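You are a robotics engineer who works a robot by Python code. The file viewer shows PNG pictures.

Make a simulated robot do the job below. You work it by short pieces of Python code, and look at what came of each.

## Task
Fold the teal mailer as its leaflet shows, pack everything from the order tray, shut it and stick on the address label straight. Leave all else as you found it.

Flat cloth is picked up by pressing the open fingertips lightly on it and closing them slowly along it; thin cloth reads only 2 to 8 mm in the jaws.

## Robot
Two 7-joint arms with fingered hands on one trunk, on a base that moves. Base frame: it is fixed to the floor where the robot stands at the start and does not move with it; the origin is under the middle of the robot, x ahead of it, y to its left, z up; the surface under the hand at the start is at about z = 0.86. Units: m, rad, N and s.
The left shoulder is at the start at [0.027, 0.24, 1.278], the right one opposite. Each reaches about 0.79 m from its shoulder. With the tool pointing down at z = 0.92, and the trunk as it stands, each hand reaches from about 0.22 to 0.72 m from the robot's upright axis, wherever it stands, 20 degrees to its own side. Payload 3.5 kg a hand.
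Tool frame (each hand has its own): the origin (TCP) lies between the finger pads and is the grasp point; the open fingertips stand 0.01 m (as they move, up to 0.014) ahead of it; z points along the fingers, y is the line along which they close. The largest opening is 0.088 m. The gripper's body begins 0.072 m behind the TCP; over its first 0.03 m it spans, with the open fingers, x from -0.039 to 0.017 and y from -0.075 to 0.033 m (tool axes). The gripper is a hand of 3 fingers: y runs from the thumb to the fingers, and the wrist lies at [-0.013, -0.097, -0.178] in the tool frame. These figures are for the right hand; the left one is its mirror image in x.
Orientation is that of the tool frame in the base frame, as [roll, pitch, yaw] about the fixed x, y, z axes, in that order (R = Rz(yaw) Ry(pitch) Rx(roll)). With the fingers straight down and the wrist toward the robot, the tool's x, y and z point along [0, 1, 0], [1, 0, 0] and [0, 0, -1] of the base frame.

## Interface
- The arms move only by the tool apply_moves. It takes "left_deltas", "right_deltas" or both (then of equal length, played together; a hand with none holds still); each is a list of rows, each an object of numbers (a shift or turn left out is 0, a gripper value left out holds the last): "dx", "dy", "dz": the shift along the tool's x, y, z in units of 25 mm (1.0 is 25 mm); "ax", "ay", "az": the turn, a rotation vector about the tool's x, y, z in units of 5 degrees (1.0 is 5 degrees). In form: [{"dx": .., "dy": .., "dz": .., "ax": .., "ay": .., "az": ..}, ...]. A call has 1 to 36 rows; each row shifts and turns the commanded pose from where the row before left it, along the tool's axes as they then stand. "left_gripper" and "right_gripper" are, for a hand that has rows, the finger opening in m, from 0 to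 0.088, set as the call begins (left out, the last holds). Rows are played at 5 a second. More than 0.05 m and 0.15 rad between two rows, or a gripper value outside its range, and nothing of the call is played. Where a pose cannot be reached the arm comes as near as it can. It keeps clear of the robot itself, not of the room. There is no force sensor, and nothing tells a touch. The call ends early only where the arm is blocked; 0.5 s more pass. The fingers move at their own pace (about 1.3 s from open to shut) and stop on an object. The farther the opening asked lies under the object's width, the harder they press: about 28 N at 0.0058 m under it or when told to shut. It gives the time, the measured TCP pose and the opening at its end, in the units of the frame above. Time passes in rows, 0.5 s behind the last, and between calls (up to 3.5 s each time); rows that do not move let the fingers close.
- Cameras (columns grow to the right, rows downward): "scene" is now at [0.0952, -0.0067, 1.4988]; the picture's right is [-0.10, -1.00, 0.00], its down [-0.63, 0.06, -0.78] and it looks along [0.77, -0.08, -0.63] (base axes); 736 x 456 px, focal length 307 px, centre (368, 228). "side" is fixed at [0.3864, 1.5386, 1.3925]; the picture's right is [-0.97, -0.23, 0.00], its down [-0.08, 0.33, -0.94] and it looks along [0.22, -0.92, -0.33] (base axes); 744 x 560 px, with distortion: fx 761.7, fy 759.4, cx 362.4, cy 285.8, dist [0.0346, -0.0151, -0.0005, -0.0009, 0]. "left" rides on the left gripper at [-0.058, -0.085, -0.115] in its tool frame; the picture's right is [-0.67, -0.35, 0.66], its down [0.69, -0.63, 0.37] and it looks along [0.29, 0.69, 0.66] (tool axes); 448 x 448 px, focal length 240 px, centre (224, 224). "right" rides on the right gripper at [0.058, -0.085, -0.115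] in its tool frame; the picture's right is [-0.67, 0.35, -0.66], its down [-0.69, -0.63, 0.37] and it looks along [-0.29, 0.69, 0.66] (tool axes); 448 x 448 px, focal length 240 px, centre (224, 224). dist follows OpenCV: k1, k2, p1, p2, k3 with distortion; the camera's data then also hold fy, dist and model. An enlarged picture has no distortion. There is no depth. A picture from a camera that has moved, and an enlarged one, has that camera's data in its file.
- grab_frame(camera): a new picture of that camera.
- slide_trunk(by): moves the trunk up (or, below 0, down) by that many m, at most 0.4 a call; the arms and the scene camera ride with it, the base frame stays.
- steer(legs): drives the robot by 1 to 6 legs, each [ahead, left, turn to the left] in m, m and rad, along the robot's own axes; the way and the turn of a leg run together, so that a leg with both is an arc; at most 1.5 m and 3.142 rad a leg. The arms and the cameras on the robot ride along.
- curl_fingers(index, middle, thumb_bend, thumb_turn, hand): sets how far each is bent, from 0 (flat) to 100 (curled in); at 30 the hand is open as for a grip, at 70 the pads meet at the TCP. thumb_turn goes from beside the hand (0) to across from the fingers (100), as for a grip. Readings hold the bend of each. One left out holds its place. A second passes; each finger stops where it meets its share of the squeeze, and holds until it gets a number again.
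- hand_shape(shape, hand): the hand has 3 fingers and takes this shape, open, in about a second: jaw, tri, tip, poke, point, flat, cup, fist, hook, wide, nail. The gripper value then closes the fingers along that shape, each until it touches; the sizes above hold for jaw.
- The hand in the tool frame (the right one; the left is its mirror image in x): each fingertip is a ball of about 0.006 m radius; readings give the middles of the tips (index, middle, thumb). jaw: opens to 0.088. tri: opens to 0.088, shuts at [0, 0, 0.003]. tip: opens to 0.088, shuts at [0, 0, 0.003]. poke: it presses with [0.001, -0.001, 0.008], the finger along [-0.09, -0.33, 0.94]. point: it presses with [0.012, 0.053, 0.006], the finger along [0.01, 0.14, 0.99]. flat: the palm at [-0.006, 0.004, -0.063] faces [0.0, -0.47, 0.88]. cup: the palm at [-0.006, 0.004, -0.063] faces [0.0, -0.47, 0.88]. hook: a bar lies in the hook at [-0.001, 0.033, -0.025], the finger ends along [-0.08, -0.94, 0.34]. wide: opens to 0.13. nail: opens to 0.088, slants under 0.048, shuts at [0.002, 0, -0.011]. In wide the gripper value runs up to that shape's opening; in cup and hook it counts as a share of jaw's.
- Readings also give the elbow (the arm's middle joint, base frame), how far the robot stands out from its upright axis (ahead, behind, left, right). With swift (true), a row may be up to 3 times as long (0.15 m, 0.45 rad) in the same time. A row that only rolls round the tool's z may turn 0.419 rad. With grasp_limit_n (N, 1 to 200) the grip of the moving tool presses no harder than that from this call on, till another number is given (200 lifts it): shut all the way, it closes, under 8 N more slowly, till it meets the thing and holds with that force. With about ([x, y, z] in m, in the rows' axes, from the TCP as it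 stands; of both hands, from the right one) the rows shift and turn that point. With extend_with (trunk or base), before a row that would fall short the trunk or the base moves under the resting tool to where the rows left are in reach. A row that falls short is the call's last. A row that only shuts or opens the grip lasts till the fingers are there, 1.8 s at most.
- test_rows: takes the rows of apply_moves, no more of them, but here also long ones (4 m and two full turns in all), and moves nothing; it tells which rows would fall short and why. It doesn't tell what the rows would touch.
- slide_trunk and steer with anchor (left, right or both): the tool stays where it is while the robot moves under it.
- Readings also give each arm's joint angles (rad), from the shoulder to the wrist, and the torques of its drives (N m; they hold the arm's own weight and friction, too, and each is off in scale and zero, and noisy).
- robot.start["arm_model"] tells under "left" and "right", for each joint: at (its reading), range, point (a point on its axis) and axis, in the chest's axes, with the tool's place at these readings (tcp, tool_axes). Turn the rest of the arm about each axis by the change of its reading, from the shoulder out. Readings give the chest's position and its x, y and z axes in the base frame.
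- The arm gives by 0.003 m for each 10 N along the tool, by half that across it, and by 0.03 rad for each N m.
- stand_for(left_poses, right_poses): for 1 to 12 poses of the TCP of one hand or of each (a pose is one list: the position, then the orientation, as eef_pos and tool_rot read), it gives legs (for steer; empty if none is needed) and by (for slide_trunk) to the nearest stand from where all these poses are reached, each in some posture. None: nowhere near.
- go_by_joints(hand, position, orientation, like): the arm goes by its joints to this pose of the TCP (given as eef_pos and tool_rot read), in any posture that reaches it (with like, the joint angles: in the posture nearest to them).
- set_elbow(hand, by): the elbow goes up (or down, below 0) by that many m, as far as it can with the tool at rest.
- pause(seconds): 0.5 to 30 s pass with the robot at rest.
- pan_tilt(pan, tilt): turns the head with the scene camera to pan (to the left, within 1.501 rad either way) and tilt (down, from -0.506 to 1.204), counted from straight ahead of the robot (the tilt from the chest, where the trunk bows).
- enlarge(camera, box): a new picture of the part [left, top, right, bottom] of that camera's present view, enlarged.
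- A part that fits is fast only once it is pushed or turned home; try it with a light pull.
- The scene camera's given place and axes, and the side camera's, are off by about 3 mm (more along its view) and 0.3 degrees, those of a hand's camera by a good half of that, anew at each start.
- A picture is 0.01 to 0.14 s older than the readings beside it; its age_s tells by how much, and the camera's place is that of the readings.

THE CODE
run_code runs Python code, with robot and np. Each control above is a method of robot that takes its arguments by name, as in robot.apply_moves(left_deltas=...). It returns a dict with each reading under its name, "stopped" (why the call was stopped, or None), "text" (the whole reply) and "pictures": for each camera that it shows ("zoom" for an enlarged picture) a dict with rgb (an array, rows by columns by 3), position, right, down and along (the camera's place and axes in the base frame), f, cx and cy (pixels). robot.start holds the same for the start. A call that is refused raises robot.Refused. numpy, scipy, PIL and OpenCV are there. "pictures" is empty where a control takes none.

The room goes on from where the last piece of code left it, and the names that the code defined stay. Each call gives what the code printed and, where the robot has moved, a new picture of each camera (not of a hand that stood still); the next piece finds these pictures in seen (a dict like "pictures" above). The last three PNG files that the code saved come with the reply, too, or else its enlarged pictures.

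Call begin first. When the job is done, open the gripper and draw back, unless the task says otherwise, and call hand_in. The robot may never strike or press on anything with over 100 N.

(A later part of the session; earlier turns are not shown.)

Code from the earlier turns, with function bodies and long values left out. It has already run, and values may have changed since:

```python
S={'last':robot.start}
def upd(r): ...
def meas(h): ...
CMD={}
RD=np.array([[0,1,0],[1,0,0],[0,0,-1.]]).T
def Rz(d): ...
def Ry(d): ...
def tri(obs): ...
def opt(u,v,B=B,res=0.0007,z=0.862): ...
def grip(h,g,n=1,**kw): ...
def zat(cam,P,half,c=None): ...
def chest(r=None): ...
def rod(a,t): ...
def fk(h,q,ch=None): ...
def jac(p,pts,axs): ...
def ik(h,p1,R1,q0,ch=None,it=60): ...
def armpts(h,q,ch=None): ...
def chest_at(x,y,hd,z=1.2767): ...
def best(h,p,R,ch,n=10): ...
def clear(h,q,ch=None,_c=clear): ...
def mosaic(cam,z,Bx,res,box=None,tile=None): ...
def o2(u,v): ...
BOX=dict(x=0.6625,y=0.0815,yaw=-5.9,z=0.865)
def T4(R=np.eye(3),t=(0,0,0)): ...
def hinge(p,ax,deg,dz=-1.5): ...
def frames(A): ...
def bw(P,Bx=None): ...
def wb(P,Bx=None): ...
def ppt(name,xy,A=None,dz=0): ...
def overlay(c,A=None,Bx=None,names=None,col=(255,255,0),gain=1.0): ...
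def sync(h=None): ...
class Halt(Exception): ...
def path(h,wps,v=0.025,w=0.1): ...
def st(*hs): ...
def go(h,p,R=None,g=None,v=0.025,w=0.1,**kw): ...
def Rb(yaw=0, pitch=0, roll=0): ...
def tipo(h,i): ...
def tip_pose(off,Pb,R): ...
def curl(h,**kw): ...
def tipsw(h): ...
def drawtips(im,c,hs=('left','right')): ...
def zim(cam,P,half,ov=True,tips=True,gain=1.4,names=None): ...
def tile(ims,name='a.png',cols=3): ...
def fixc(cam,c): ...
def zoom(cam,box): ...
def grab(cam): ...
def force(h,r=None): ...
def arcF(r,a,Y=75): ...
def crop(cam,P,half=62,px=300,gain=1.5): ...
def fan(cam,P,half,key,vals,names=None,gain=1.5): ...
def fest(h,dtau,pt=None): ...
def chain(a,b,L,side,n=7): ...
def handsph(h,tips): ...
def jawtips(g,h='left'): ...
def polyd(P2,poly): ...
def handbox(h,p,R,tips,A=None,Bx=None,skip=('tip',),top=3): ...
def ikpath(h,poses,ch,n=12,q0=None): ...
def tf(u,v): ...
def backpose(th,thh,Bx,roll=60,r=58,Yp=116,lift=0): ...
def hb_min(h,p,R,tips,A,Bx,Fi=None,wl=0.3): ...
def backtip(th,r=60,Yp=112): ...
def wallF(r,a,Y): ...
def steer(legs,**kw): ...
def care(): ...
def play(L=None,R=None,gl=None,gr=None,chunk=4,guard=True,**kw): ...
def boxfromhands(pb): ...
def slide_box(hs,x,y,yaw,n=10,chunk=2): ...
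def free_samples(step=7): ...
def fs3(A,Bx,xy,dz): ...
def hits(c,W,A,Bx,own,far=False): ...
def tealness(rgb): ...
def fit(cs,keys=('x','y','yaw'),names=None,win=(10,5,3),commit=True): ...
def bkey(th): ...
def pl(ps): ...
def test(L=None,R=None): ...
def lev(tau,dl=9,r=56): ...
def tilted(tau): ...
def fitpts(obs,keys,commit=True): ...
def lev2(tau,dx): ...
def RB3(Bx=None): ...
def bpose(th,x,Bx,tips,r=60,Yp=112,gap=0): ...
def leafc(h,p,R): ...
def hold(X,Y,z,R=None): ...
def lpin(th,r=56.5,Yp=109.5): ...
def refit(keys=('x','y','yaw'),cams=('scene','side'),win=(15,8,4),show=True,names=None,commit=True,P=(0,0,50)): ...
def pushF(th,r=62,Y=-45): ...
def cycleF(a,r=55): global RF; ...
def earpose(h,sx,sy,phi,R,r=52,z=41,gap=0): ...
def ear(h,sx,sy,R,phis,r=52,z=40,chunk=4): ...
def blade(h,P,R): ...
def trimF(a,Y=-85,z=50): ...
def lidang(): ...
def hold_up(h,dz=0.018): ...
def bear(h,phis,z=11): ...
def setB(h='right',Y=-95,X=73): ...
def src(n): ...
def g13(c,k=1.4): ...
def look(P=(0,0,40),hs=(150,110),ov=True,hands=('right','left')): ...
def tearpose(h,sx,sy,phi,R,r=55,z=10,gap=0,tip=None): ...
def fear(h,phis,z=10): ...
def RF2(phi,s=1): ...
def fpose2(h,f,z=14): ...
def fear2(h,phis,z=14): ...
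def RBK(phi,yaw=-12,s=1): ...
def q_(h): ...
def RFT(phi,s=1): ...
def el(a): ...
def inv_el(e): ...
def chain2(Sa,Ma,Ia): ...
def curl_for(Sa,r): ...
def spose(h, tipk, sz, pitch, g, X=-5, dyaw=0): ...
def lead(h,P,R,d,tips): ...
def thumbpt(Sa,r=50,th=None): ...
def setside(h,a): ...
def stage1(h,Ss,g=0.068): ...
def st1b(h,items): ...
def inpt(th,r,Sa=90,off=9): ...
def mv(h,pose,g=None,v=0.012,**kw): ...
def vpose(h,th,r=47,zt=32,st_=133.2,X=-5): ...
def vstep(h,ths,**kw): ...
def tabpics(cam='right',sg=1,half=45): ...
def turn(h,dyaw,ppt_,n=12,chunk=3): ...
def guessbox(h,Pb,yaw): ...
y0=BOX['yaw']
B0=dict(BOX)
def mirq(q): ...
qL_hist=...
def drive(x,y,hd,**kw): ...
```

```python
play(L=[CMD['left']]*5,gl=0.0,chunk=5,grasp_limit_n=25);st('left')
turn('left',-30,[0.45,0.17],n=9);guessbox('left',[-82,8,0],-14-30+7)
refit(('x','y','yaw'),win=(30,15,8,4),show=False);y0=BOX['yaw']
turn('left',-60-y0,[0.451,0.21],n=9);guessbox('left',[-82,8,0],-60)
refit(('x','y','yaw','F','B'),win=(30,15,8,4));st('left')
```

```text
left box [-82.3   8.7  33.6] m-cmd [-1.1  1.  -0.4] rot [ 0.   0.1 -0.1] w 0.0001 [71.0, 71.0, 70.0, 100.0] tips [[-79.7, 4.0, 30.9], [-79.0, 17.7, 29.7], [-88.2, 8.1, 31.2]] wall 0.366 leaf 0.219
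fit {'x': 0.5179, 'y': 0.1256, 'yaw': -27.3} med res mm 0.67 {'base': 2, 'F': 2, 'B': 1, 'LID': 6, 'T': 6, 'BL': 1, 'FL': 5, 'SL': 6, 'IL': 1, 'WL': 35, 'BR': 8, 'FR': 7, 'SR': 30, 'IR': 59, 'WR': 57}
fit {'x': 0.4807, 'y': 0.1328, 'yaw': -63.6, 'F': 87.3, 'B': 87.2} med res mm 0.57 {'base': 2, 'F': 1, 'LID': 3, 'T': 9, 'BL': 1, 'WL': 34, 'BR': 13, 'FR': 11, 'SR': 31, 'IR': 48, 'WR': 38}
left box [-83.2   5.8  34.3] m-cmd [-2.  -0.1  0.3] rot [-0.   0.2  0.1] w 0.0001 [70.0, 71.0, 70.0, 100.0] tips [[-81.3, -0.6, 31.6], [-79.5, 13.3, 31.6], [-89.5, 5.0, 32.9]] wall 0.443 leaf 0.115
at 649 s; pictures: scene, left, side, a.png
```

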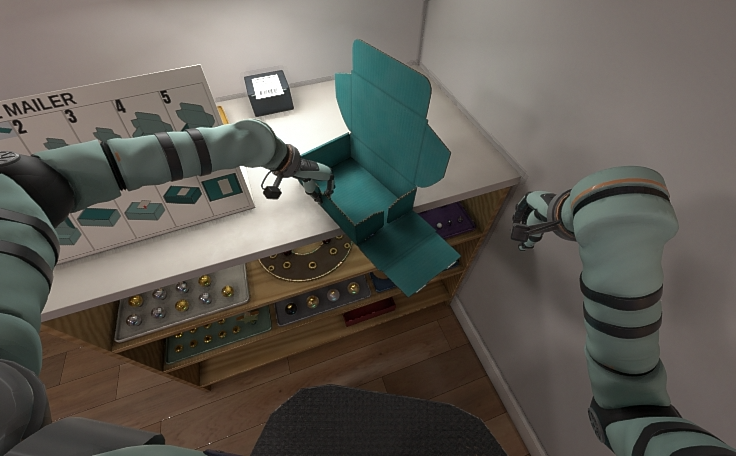

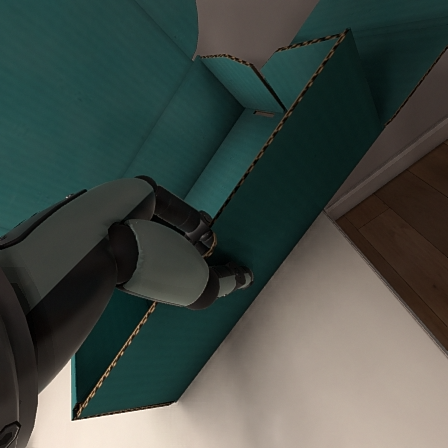

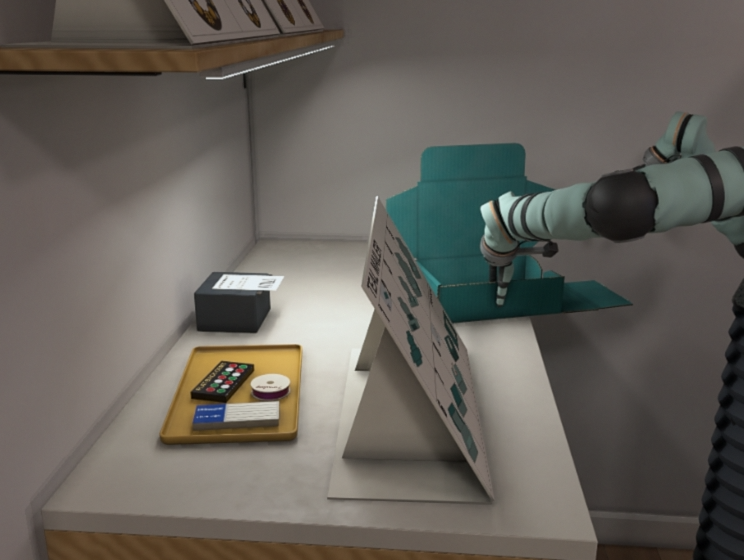

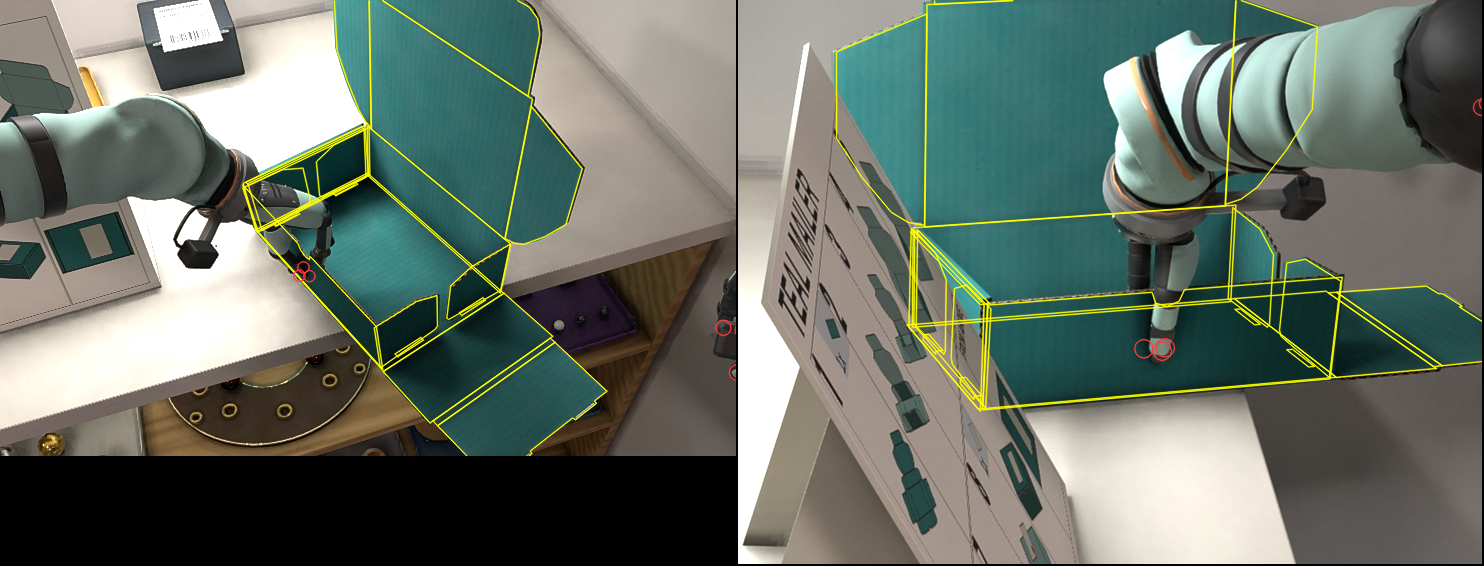

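```python
play(L=[CMD['left']]*4,gl=0.03,grasp_limit_n=200)
play(L=path('left',[(CMD['left'][0]+[0,0,0.075],None)]))
upd(robot.hand_shape(shape='wide',hand='left'))
refit(('x','y','yaw','F','B'),show=False)
LHD=Rb(-10,-0.5,0)
P=path('left',[(bw([-3,32,110]),LHD),(bw([-3,32,15]),LHD)]);test(L=P)
play(L=P[:-4],gl=0.10);upd(robot.pause(seconds=0.5));play(L=P[-4:]);st('left')
play(L=path('left',[(bw([-3,32,-3]),LHD)],v=0.006));st('left');print(q_('left'))
refit(('x','y','yaw','F','B'))
P=path('right',[spose('right','T',(310,90),25,0.068),spose('right','T',(305,20),48,0.068),spose('right','T',(300,-22),50,0.068)]);test(R=P);print(q_('right'))
```

```text
fit {'x': 0.4804, 'y': 0.1329, 'yaw': -63.7, 'F': 88.3, 'B': 87.6} med res mm 0.44 {'base': 2, 'F': 1, 'LID': 4, 'T': 9, 'BL': 1, 'SL': 6, 'WL': 34, 'BR': 13, 'FR': 11, 'SR': 31, 'IR': 48, 'WR': 45}
every row is in reach
left box [-4.2 30.1 15.2] m-cmd [-2.3  0.2  0.2] rot [-0.2  0.2 -0.1] w 0.1006 [27.0, 26.0, 9.0, 98.0] tips [[49.2, 14.8, 16.6], [53.0, 28.9, 14.6], [-59.6, 39.3, 17.8]] wall 0.377 leaf 0.112
left box [-2.8 29.7  3.4] m-cmd [-2.  -1.2  6.4] rot [-1.2 -0.5 -0. ] w 0.1017 [27.0, 26.0, 9.0, 98.0] tips [[50.5, 14.5, 5.8], [55.3, 29.5, 5.3], [-58.3, 38.9, 4.8]] wall 0.375 leaf 0.109
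(array([ 1.19,  0.7 , -1.25,  1.01,  1.99, -0.82, -0.39]), [0.2953, 0.4415, 1.1274])
fit {'x': 0.4807, 'y': 0.1328, 'yaw': -63.7, 'F': 88.2, 'B': 87.6} med res mm 0.48 {'base': 2, 'F': 1, 'LID': 4, 'T': 9, 'BL': 1, 'SL': 9, 'WL': 34, 'BR': 12, 'FR': 11, 'SR': 31, 'IR': 48, 'WR': 42}
every row is in reach
(array([ 0.47,  0.3 , -0.15,  2.29,  1.26, -2.6 ,  1.5 ]), [-0.0572, -0.1368, 0.9486])
at 657 s; pictures: scene, left, side, a.png
```

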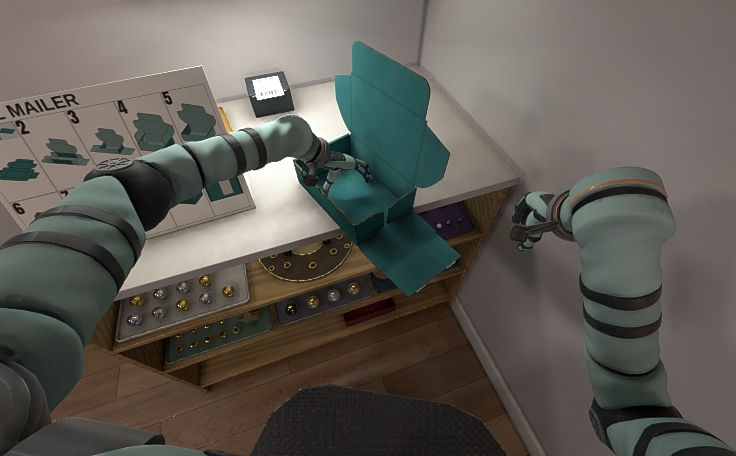

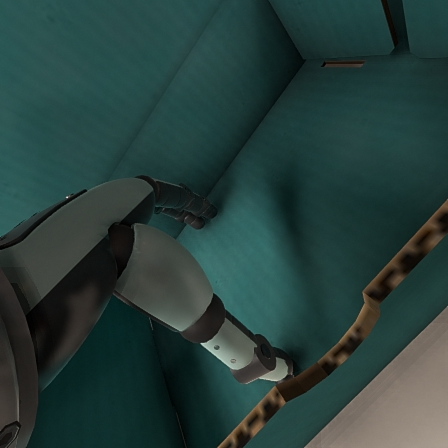

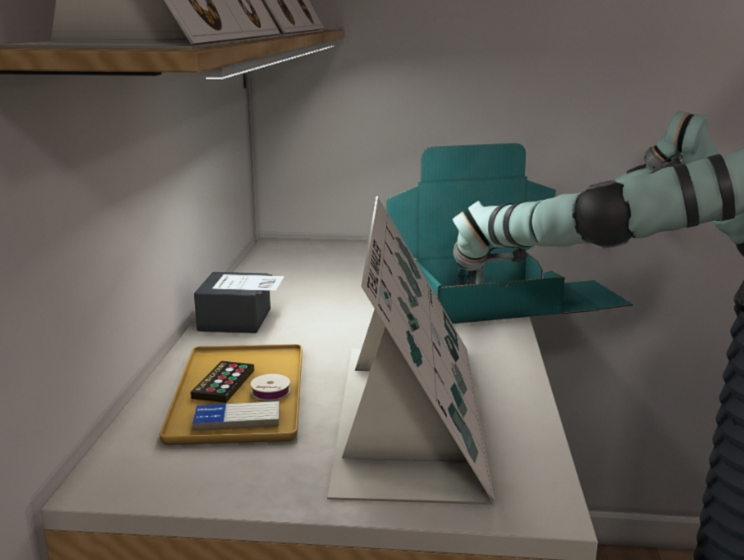

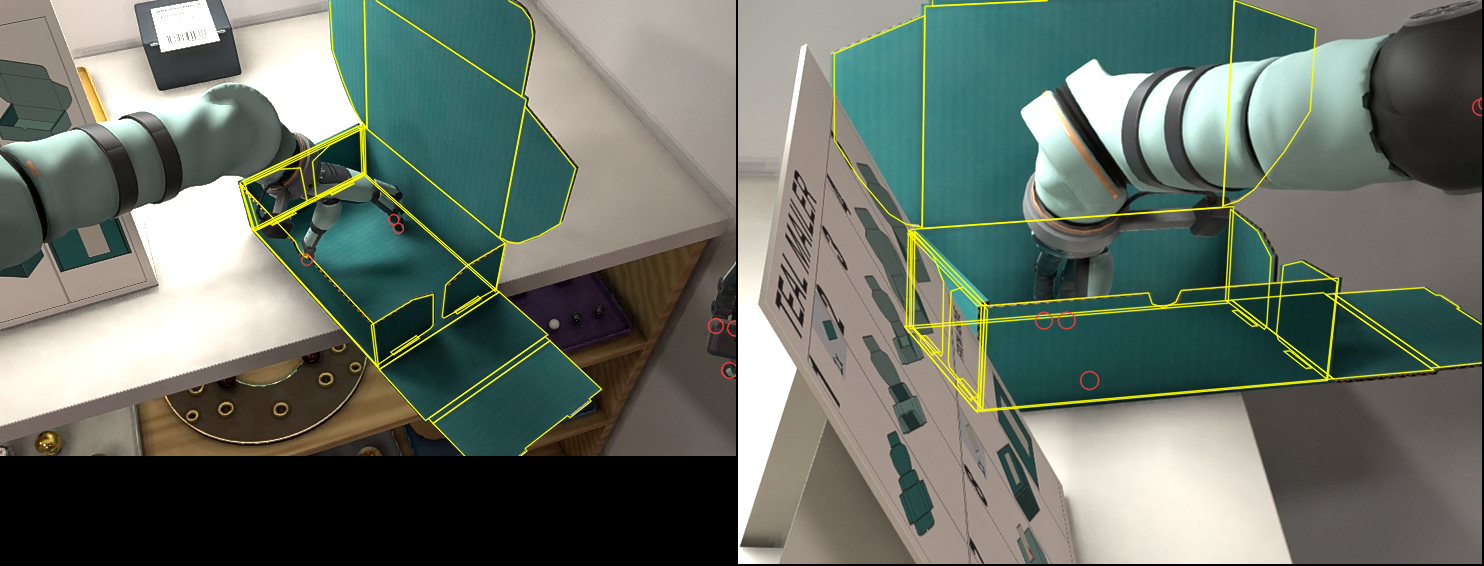

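```python
p,R=CMD['right']
play(R=path('right',[(p+[0.03,0.02,-0.01],Rz(-5)@Ry(-30)@RD)]),gr=0.068,chunk=3);print(q_('right'))
P=path('right',[spose('right','T',(310,70),35,0.068),spose('right','T',(305,20),48,0.068),spose('right','T',(300,-22),50,0.068)])
play(R=P,chunk=3);st('right');print(q_('right'))
look((0,-230,20),hs=(110,110),hands=('right',))
```

```text
(array([ 0.2 ,  0.55, -0.34,  2.35,  0.49, -1.31,  0.87]), [-0.1578, -0.1781, 0.9489])
right box [  -5.5 -277.6   11.1] m-cmd [-1.2  0.   0.5] rot [ 0.2 -0.  -0.1] w 0.0689 [39.0, 39.0, 38.0, 99.0] tips [[-9.9, -249.9, 40.5], [4.5, -248.9, 40.5], [-5.2, -301.7, -21.9]] wall 0.129 leaf 0.429
(array([ 0.1 ,  0.69, -0.7 ,  1.96,  0.38,  0.03,  0.13]), [-0.2017, -0.1971, 0.9625])
at 664 s; pictures: scene, right, side, a.png
```

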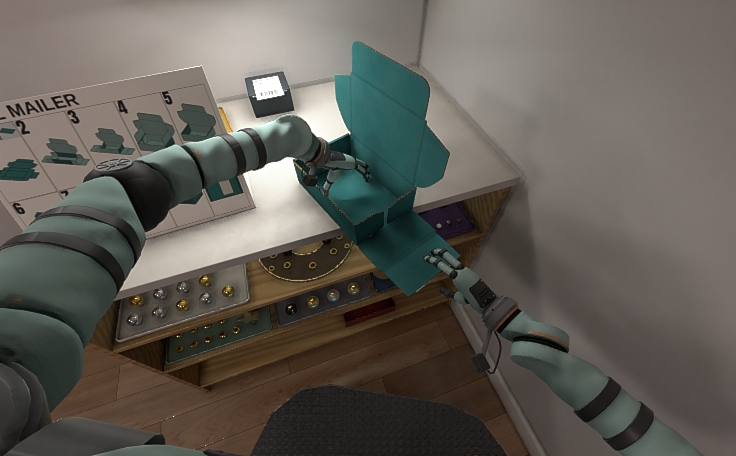

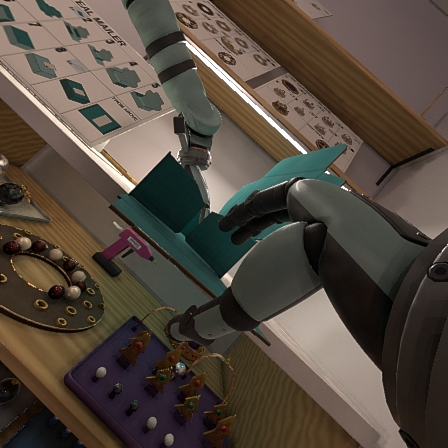

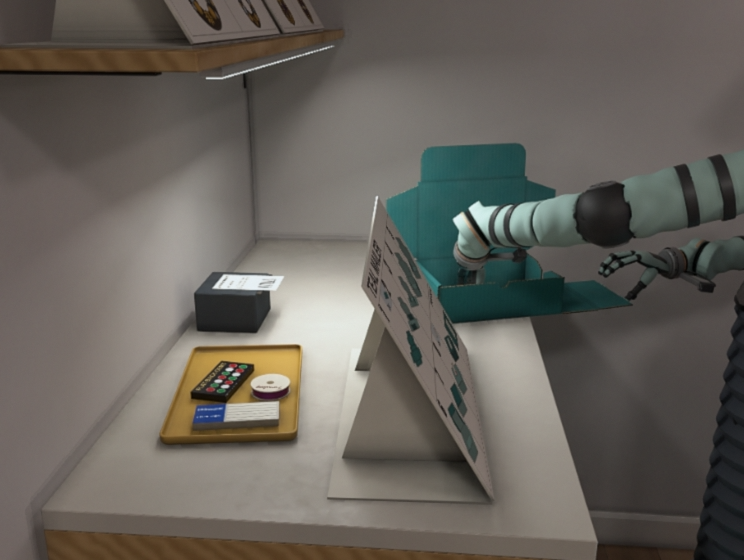

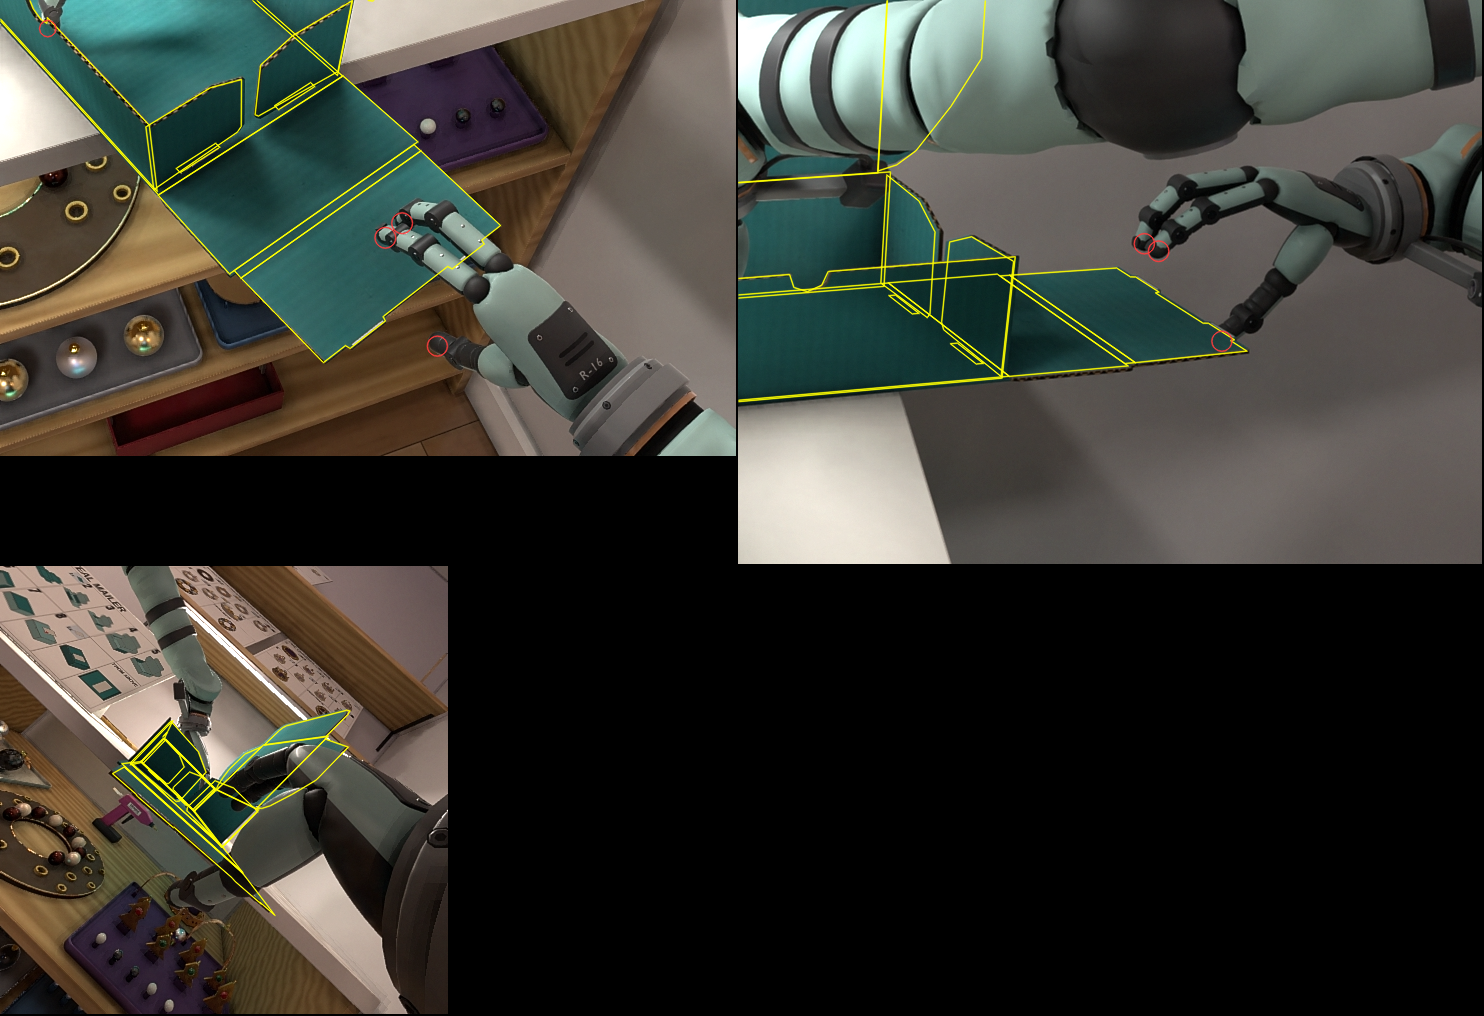

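```python
play(R=path('right',[spose('right','T',(252,-22),50,0.068)],v=0.012));st('right')
stage1('right',(0,4,8));stage1('right',(13,18));stage1('right',(24,30));st();print(q_('right'))
i1=zim('side',bw([0,-170,50]),100)
stage1('right',(36,43));stage1('right',(50,));st();print(q_('right'))
tile([i1,zim('side',bw([0,-170,50]),100),zim('scene',bw([0,-130,50]),110),overlay(grab('right'),gain=1.5)],cols=2)
```

```text
right box [  -6.7 -228.5   11.7] m-cmd [-0.7  1.5  1.1] rot [ 0.3 -0.   0. ] w 0.0689 [39.0, 39.0, 38.0, 99.0] tips [[-11.1, -200.9, 41.1], [3.3, -199.8, 41.1], [-6.3, -252.5, -21.3]] wall 0.142 leaf 0.386
left box [-3.2 29.8  3.8] m-cmd [-1.8 -0.9  6.8] rot [-1.4 -0.6 -0. ] w 0.1018 [27.0, 26.0, 6.0, 97.0] tips [[50.2, 14.6, 6.4], [53.7, 28.4, 5.8], [-60.4, 37.5, 4.7]] wall 0.375 leaf 0.109
right box [  -6.2 -200.8  102.6] m-cmd [-1.1  0.8  1.1] rot [ 0.1 -0.1 -0. ] w 0.0672 [39.0, 39.0, 40.0, 99.0] tips [[-10.7, -168.0, 126.2], [3.7, -167.0, 126.0], [-5.8, -230.2, 75.5]] wall 0.12 leaf 0.381
(array([ 0.4 ,  0.56, -0.62,  2.09,  0.62, -0.71,  0.43]), [-0.104, -0.1897, 0.9613])
left box [-3.1 29.7  4. ] m-cmd [-1.9 -1.   7. ] rot [-1.5 -0.6 -0.2] w 0.101 [27.0, 26.0, 8.0, 97.0] tips [[50.1, 14.3, 6.7], [53.7, 28.5, 5.3], [-58.6, 37.7, 5.1]] wall 0.376 leaf 0.106
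right box [  -6.7 -159.7  129.2] m-cmd [-1.7  1.1  0.4] rot [ 0.  -0.1  0.1] w 0.0686 [39.0, 39.0, 38.0, 98.0] tips [[-11.3, -122.7, 145.4], [3.1, -121.7, 145.0], [-6.8, -195.3, 108.0]] wall 0.116 leaf 0.346
(array([ 0.69,  0.49, -0.65,  2.  ,  0.84, -1.12,  0.62]), [-0.0183, -0.1825, 0.9987])
at 670 s; pictures: scene, right, side, a.png
```

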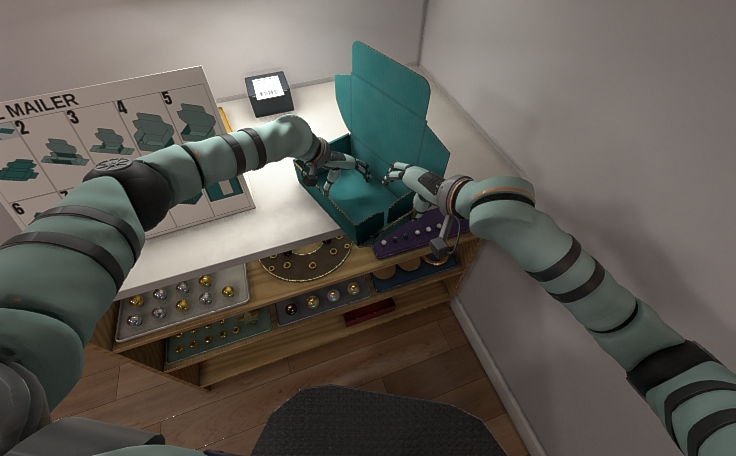

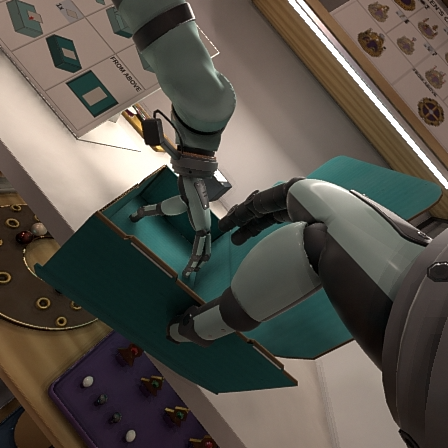

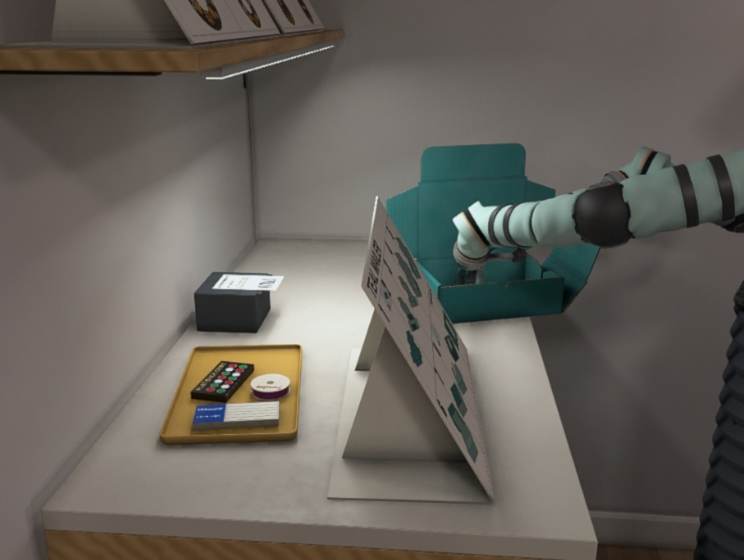

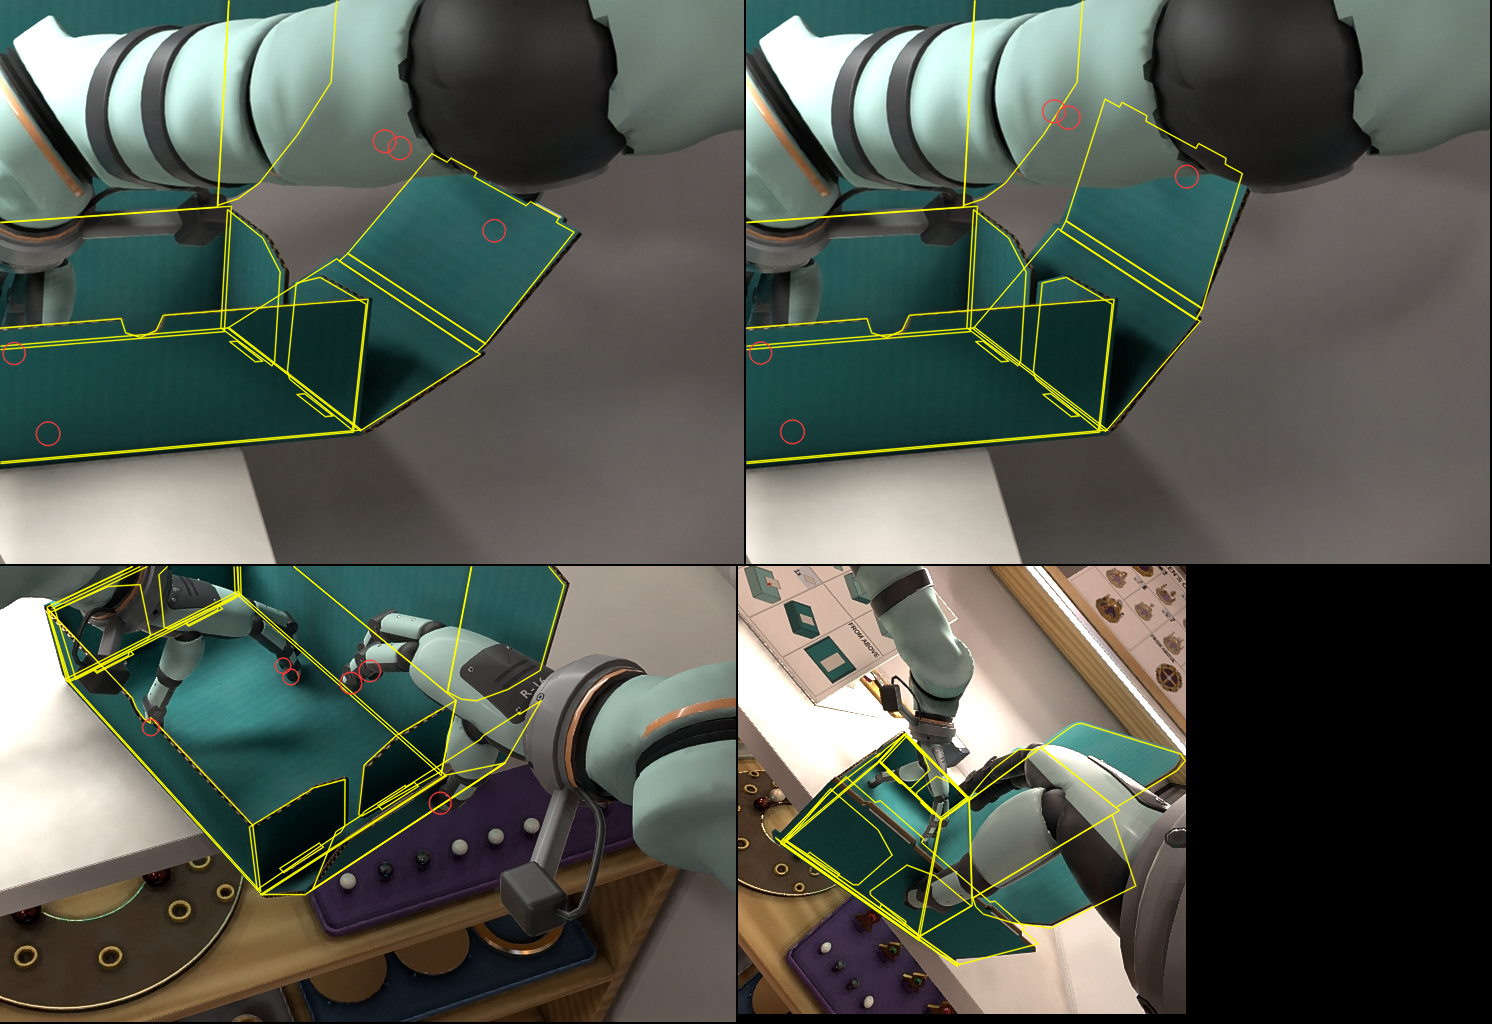

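```python
st1b('right',[(58,None,22,0.055),(66,None,18,0.042),(74,None,15,0.03),(82,None,15,0.03),(90,48,15,0.03)]);st();print(q_('right'))
i1=zim('scene',bw([0,-90,60]),100)
for th,r,pitch,g in ((58,47,20,0.03),(68,42,22,0.02),(78,35,20,0.012),(80,33,10,0.012)):
    pt,a=inpt(th,r);mv('right',spose('right','T',pt,pitch,g),g);setside('right',a)
st()
tile([i1,zim('scene',bw([0,-90,60]),100),zim('side',bw([0,-90,50]),80),overlay(grab('right'),gain=1.5)],cols=2)
```

```text
left box [-3.2 29.8  4.2] m-cmd [-1.8 -0.9  7.2] rot [-1.4 -0.7 -0.1] w 0.1008 [27.0, 26.0, 8.0, 97.0] tips [[50.1, 14.5, 6.9], [53.6, 28.7, 5.5], [-58.6, 38.0, 5.3]] wall 0.376 leaf 0.107
right box [ -5.1 -69.9 127.4] m-cmd [0.3 0.3 0.7] rot [0.  0.  0.1] w 0.0286 [56.0, 57.0, 57.0, 100.0] tips [[-10.2, -48.0, 128.7], [3.3, -50.4, 129.8], [-4.6, -92.0, 119.3]] wall 0.155 leaf 0.272
(array([ 1.01,  0.3 , -0.73,  1.54,  1.01, -1.25,  0.62]), [0.0762, -0.1304, 1.0521])
left box [-3.  30.   4.1] m-cmd [-1.6 -1.   7.1] rot [-1.5 -0.6 -0.2] w 0.0988 [27.0, 26.0, 10.0, 96.0] tips [[50.3, 14.5, 6.8], [53.8, 28.8, 5.4], [-59.8, 37.4, 4.7]] wall 0.376 leaf 0.106
right box [ -5.1 -76.1  97.8] m-cmd [0.9 0.5 1. ] rot [-0.  -0.2  0.3] w 0.009 [66.0, 65.0, 66.0, 100.0] tips [[-10.5, -65.4, 95.2], [4.3, -64.3, 95.8], [-5.6, -86.1, 93.5]] wall 0.159 leaf 0.265
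at 678 s; pictures: scene, right, side, a.png
```

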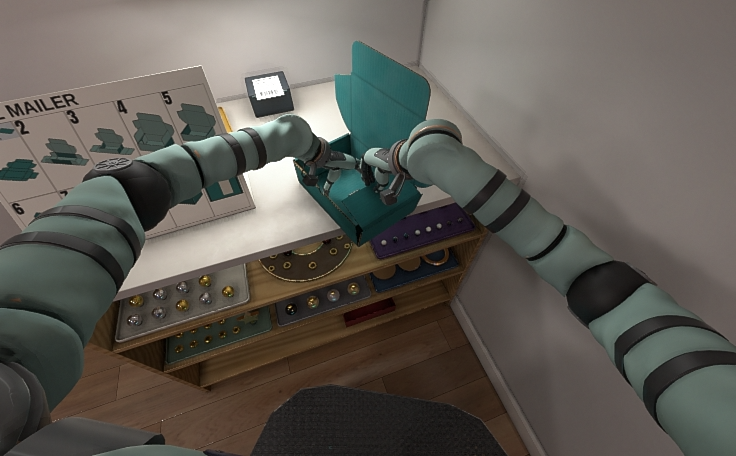

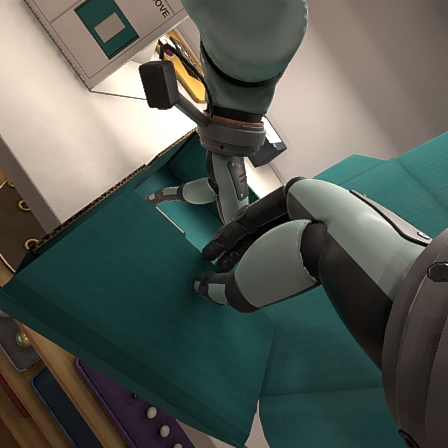

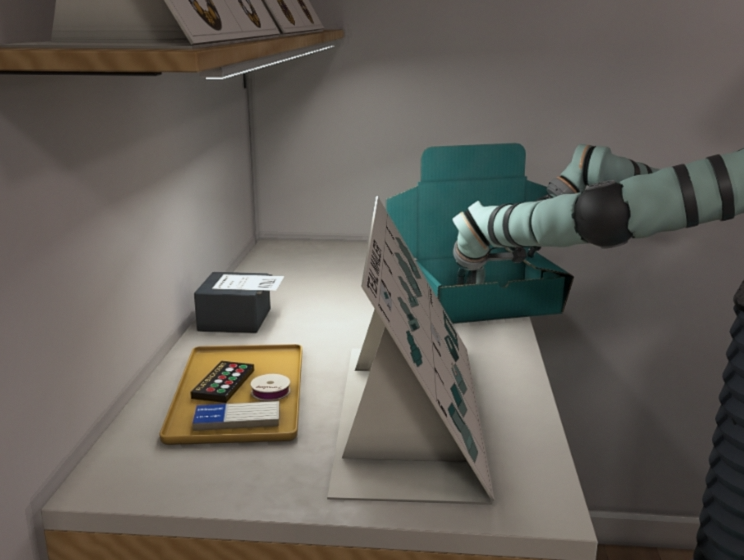

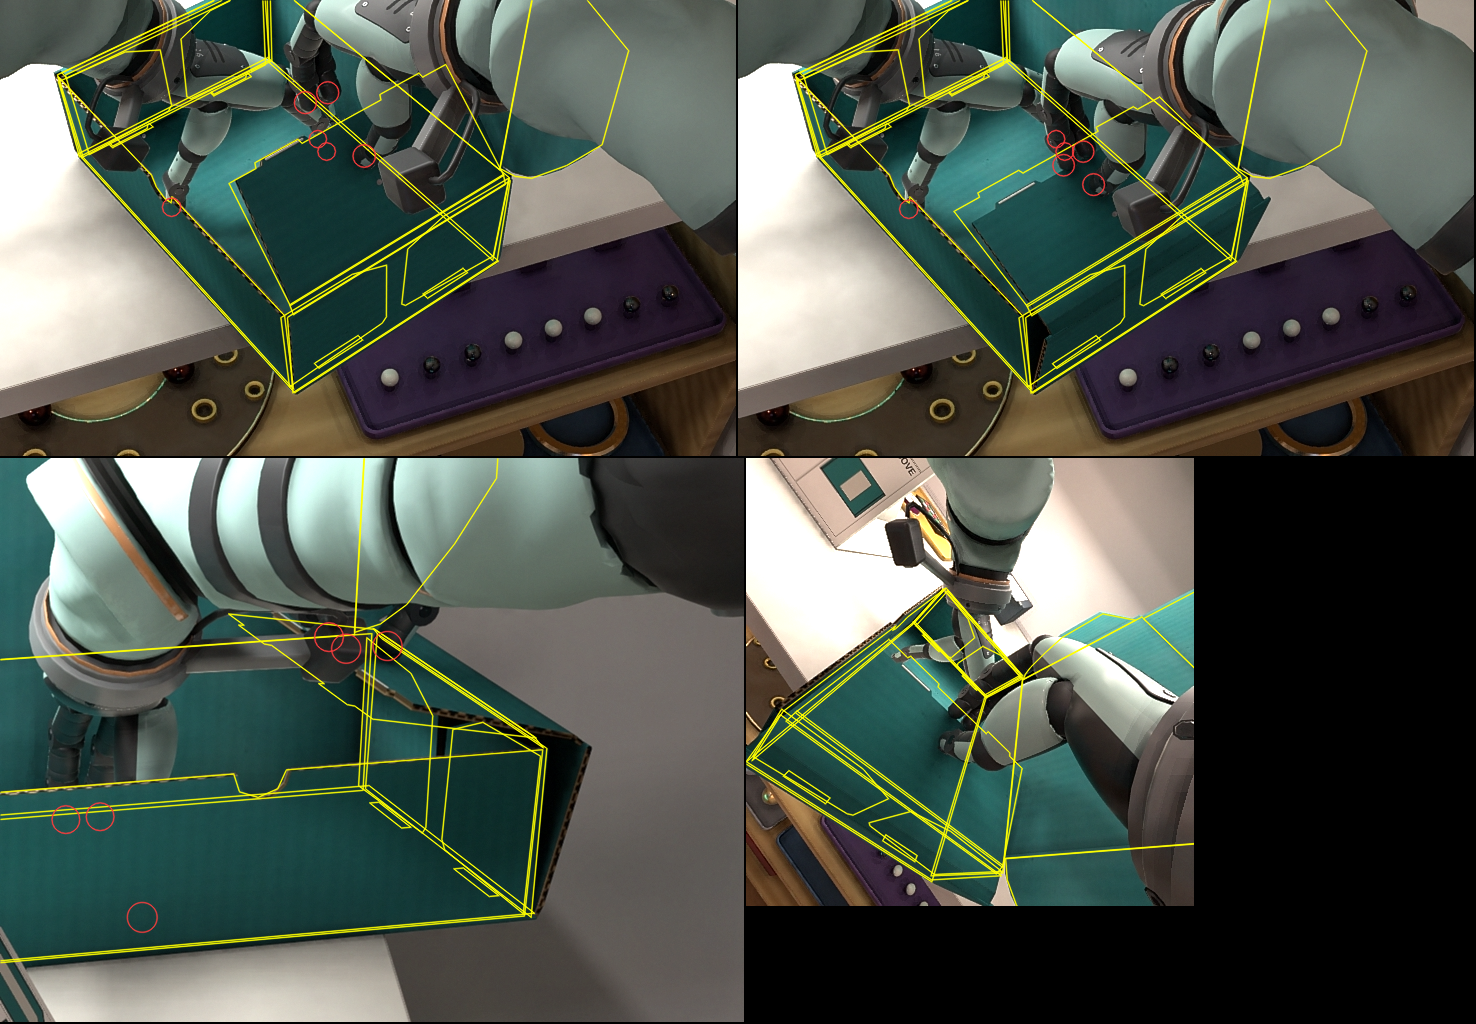

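```python
def unl(t,r=47,off=9):
    Sa=90-38*min(1,max(0,(t-0.3)/0.7)) if t<=1 else 52
    th=85-55*t;return inpt(th,r,Sa=Sa,off=off)
for t in (0.1,0.3,0.45,0.6,0.75,0.9,1.05,1.25):
    pt,a=unl(t);g=0.012 if t<0.2 else 0.03;mv('right',spose('right','T',pt,20,g),g,v=0.015)
setside('right',(52,15,15))
mv('right',spose('right','T',(240,130),30,0.03))
st('right')
refit(('x','y','yaw','SR','MR','IR'),win=(20,10,5),P=(0,-100,50))
```

```text
right box [  -4.9 -224.5  144.4] m-cmd [-1.  -0.6  1.3] rot [-0.   0.2  0.1] w 0.0284 [56.0, 56.0, 58.0, 100.0] tips [[-10.3, -205.4, 152.6], [4.4, -203.9, 151.5], [-5.4, -242.3, 131.1]] wall 0.091 leaf 0.406
fit {'x': 0.4806, 'y': 0.1325, 'yaw': -63.6, 'SR': 54.7, 'MR': 27.7, 'IR': 9.7} med res mm 0.3 {'base': 1, 'LID': 4, 'T': 5, 'BL': 1, 'SL': 10, 'WL': 17, 'BR': 9, 'SR': 17, 'IR': 14, 'WR': 34}
at 688 s; pictures: scene, right, side, a.png
```

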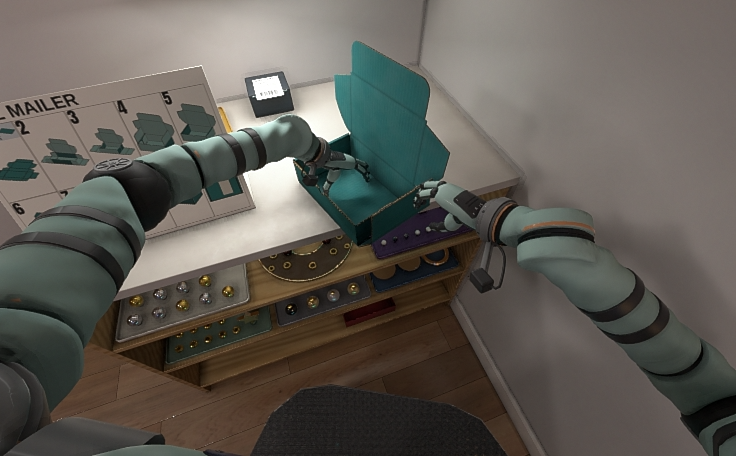

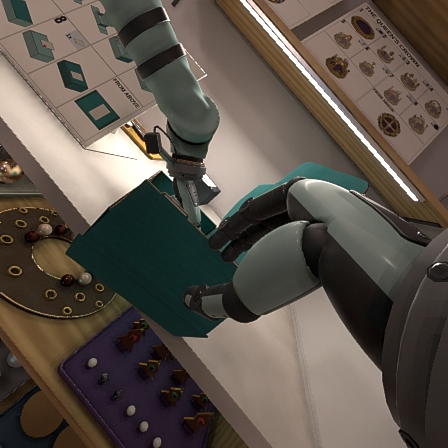

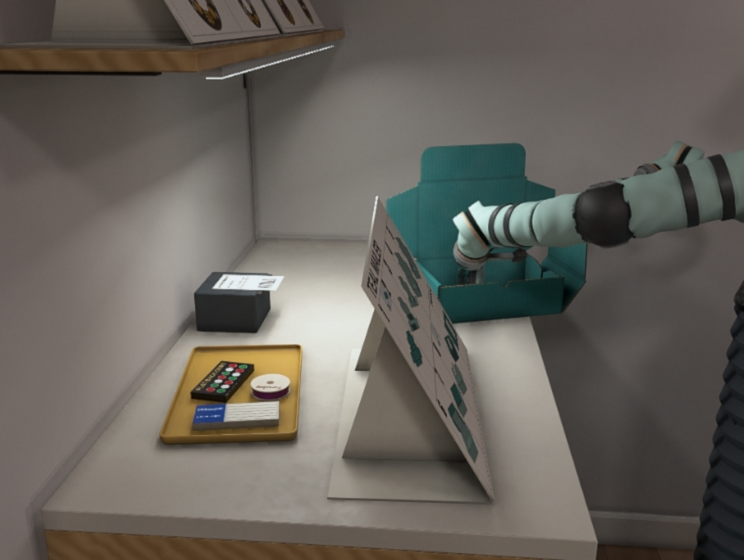

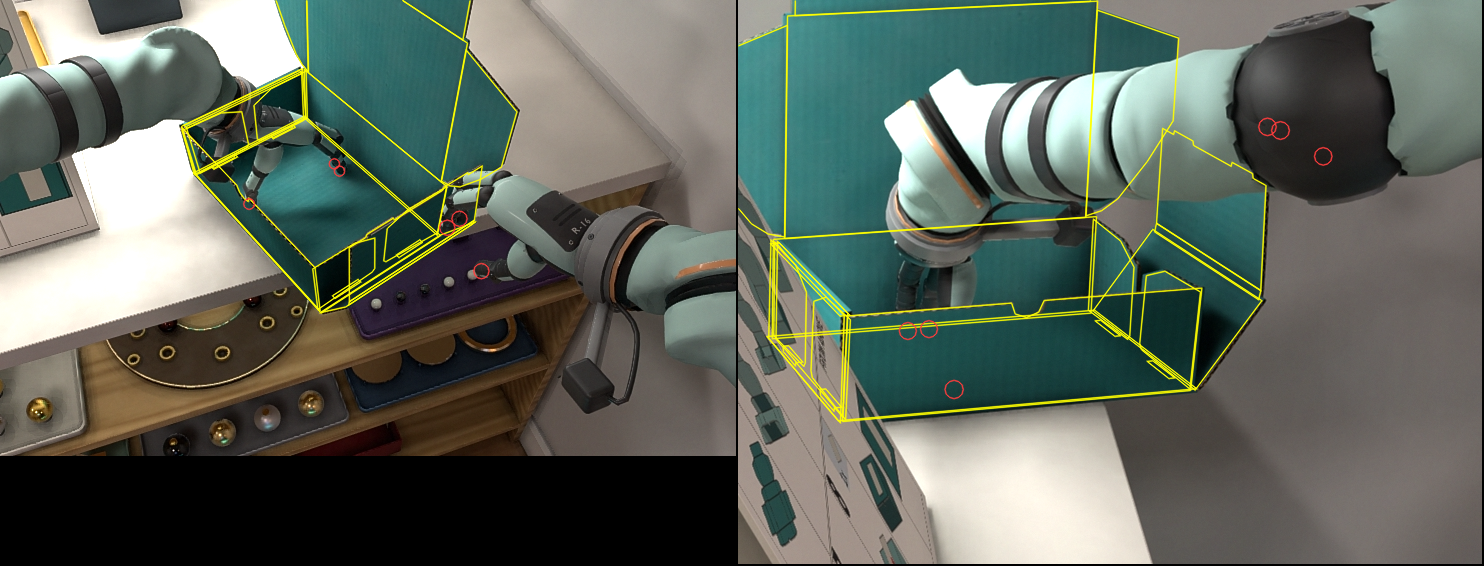

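```python
def ld(t,r=49,off=9): return inpt(37+33*t,r,Sa=54.7+35.3*t,off=off)
pt,a=ld(0,off=30);print(pt)
mv('right',spose('right','F',pt,48,0.075),0.075);upd(robot.pause(seconds=0.5));st('right')
for t in (0,0.2,0.4,0.6,0.8,1.0):
    pt,a=ld(t);mv('right',spose('right','F',pt,48-4*t,0.075),v=0.015);setside('right',a)
st();i1=zim('side',bw([0,-100,50]),80)
pt,a=inpt(78,49);mv('right',spose('right','F',pt,42,0.075))
pt,a=inpt(86,48);mv('right',spose('right','F',pt,40,0.075));setside('right',a);st();print(q_('right'))
tile([i1,zim('side',bw([0,-100,50]),80),zim('scene',bw([0,-90,60]),100),overlay(grab('left'),gain=1.5)],cols=2)
```

```text
[195.8104 115.1215]
right box [  -4.4 -226.7   86.1] m-cmd [ 0.7 -0.3  1.3] rot [0.  0.1 0. ] w 0.0745 [36.0, 36.0, 37.0, 98.0] tips [[-9.8, -194.7, 115.9], [4.5, -195.0, 115.7], [-4.3, -255.0, 51.4]] wall 0.128 leaf 0.397
left box [-3.2 30.2  4.2] m-cmd [-1.6 -1.   7.2] rot [-1.6 -0.7  0. ] w 0.1006 [27.0, 26.0, 3.0, 97.0] tips [[50.1, 14.9, 7.1], [53.5, 29.4, 6.0], [-60.2, 38.8, 4.5]] wall 0.376 leaf 0.106
right box [  -5.8 -110.8   77.5] m-cmd [-0.8  0.4  2.8] rot [ 0.1 -0.2  0.3] w 0.0744 [36.0, 36.0, 37.0, 98.0] tips [[-11.3, -77.0, 105.1], [3.5, -77.3, 106.2], [-6.5, -140.7, 45.4]] wall 0.163 leaf 0.302
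left box [-3.  30.   4.2] m-cmd [-1.7 -1.3  7.2] rot [-1.5 -0.6  0.2] w 0.1009 [27.0, 26.0, 8.0, 98.0] tips [[50.3, 14.9, 7.0], [53.7, 29.3, 5.9], [-57.9, 39.6, 5.0]] wall 0.375 leaf 0.108
right box [  -5.9 -105.4   64.1] m-cmd [1.2 1.6 0.5] rot [ 0.  -0.2  0.3] w 0.0754 [35.0, 35.0, 37.0, 98.0] tips [[-11.4, -70.0, 89.9], [3.0, -69.6, 88.8], [-6.5, -137.4, 34.1]] wall 0.162 leaf 0.297
(array([ 0.57,  0.34, -0.7 ,  1.68,  0.55, -0.53,  0.3 ]), [-0.0332, -0.137, 0.9621])
at 697 s; pictures: scene, right, side, a.png
```

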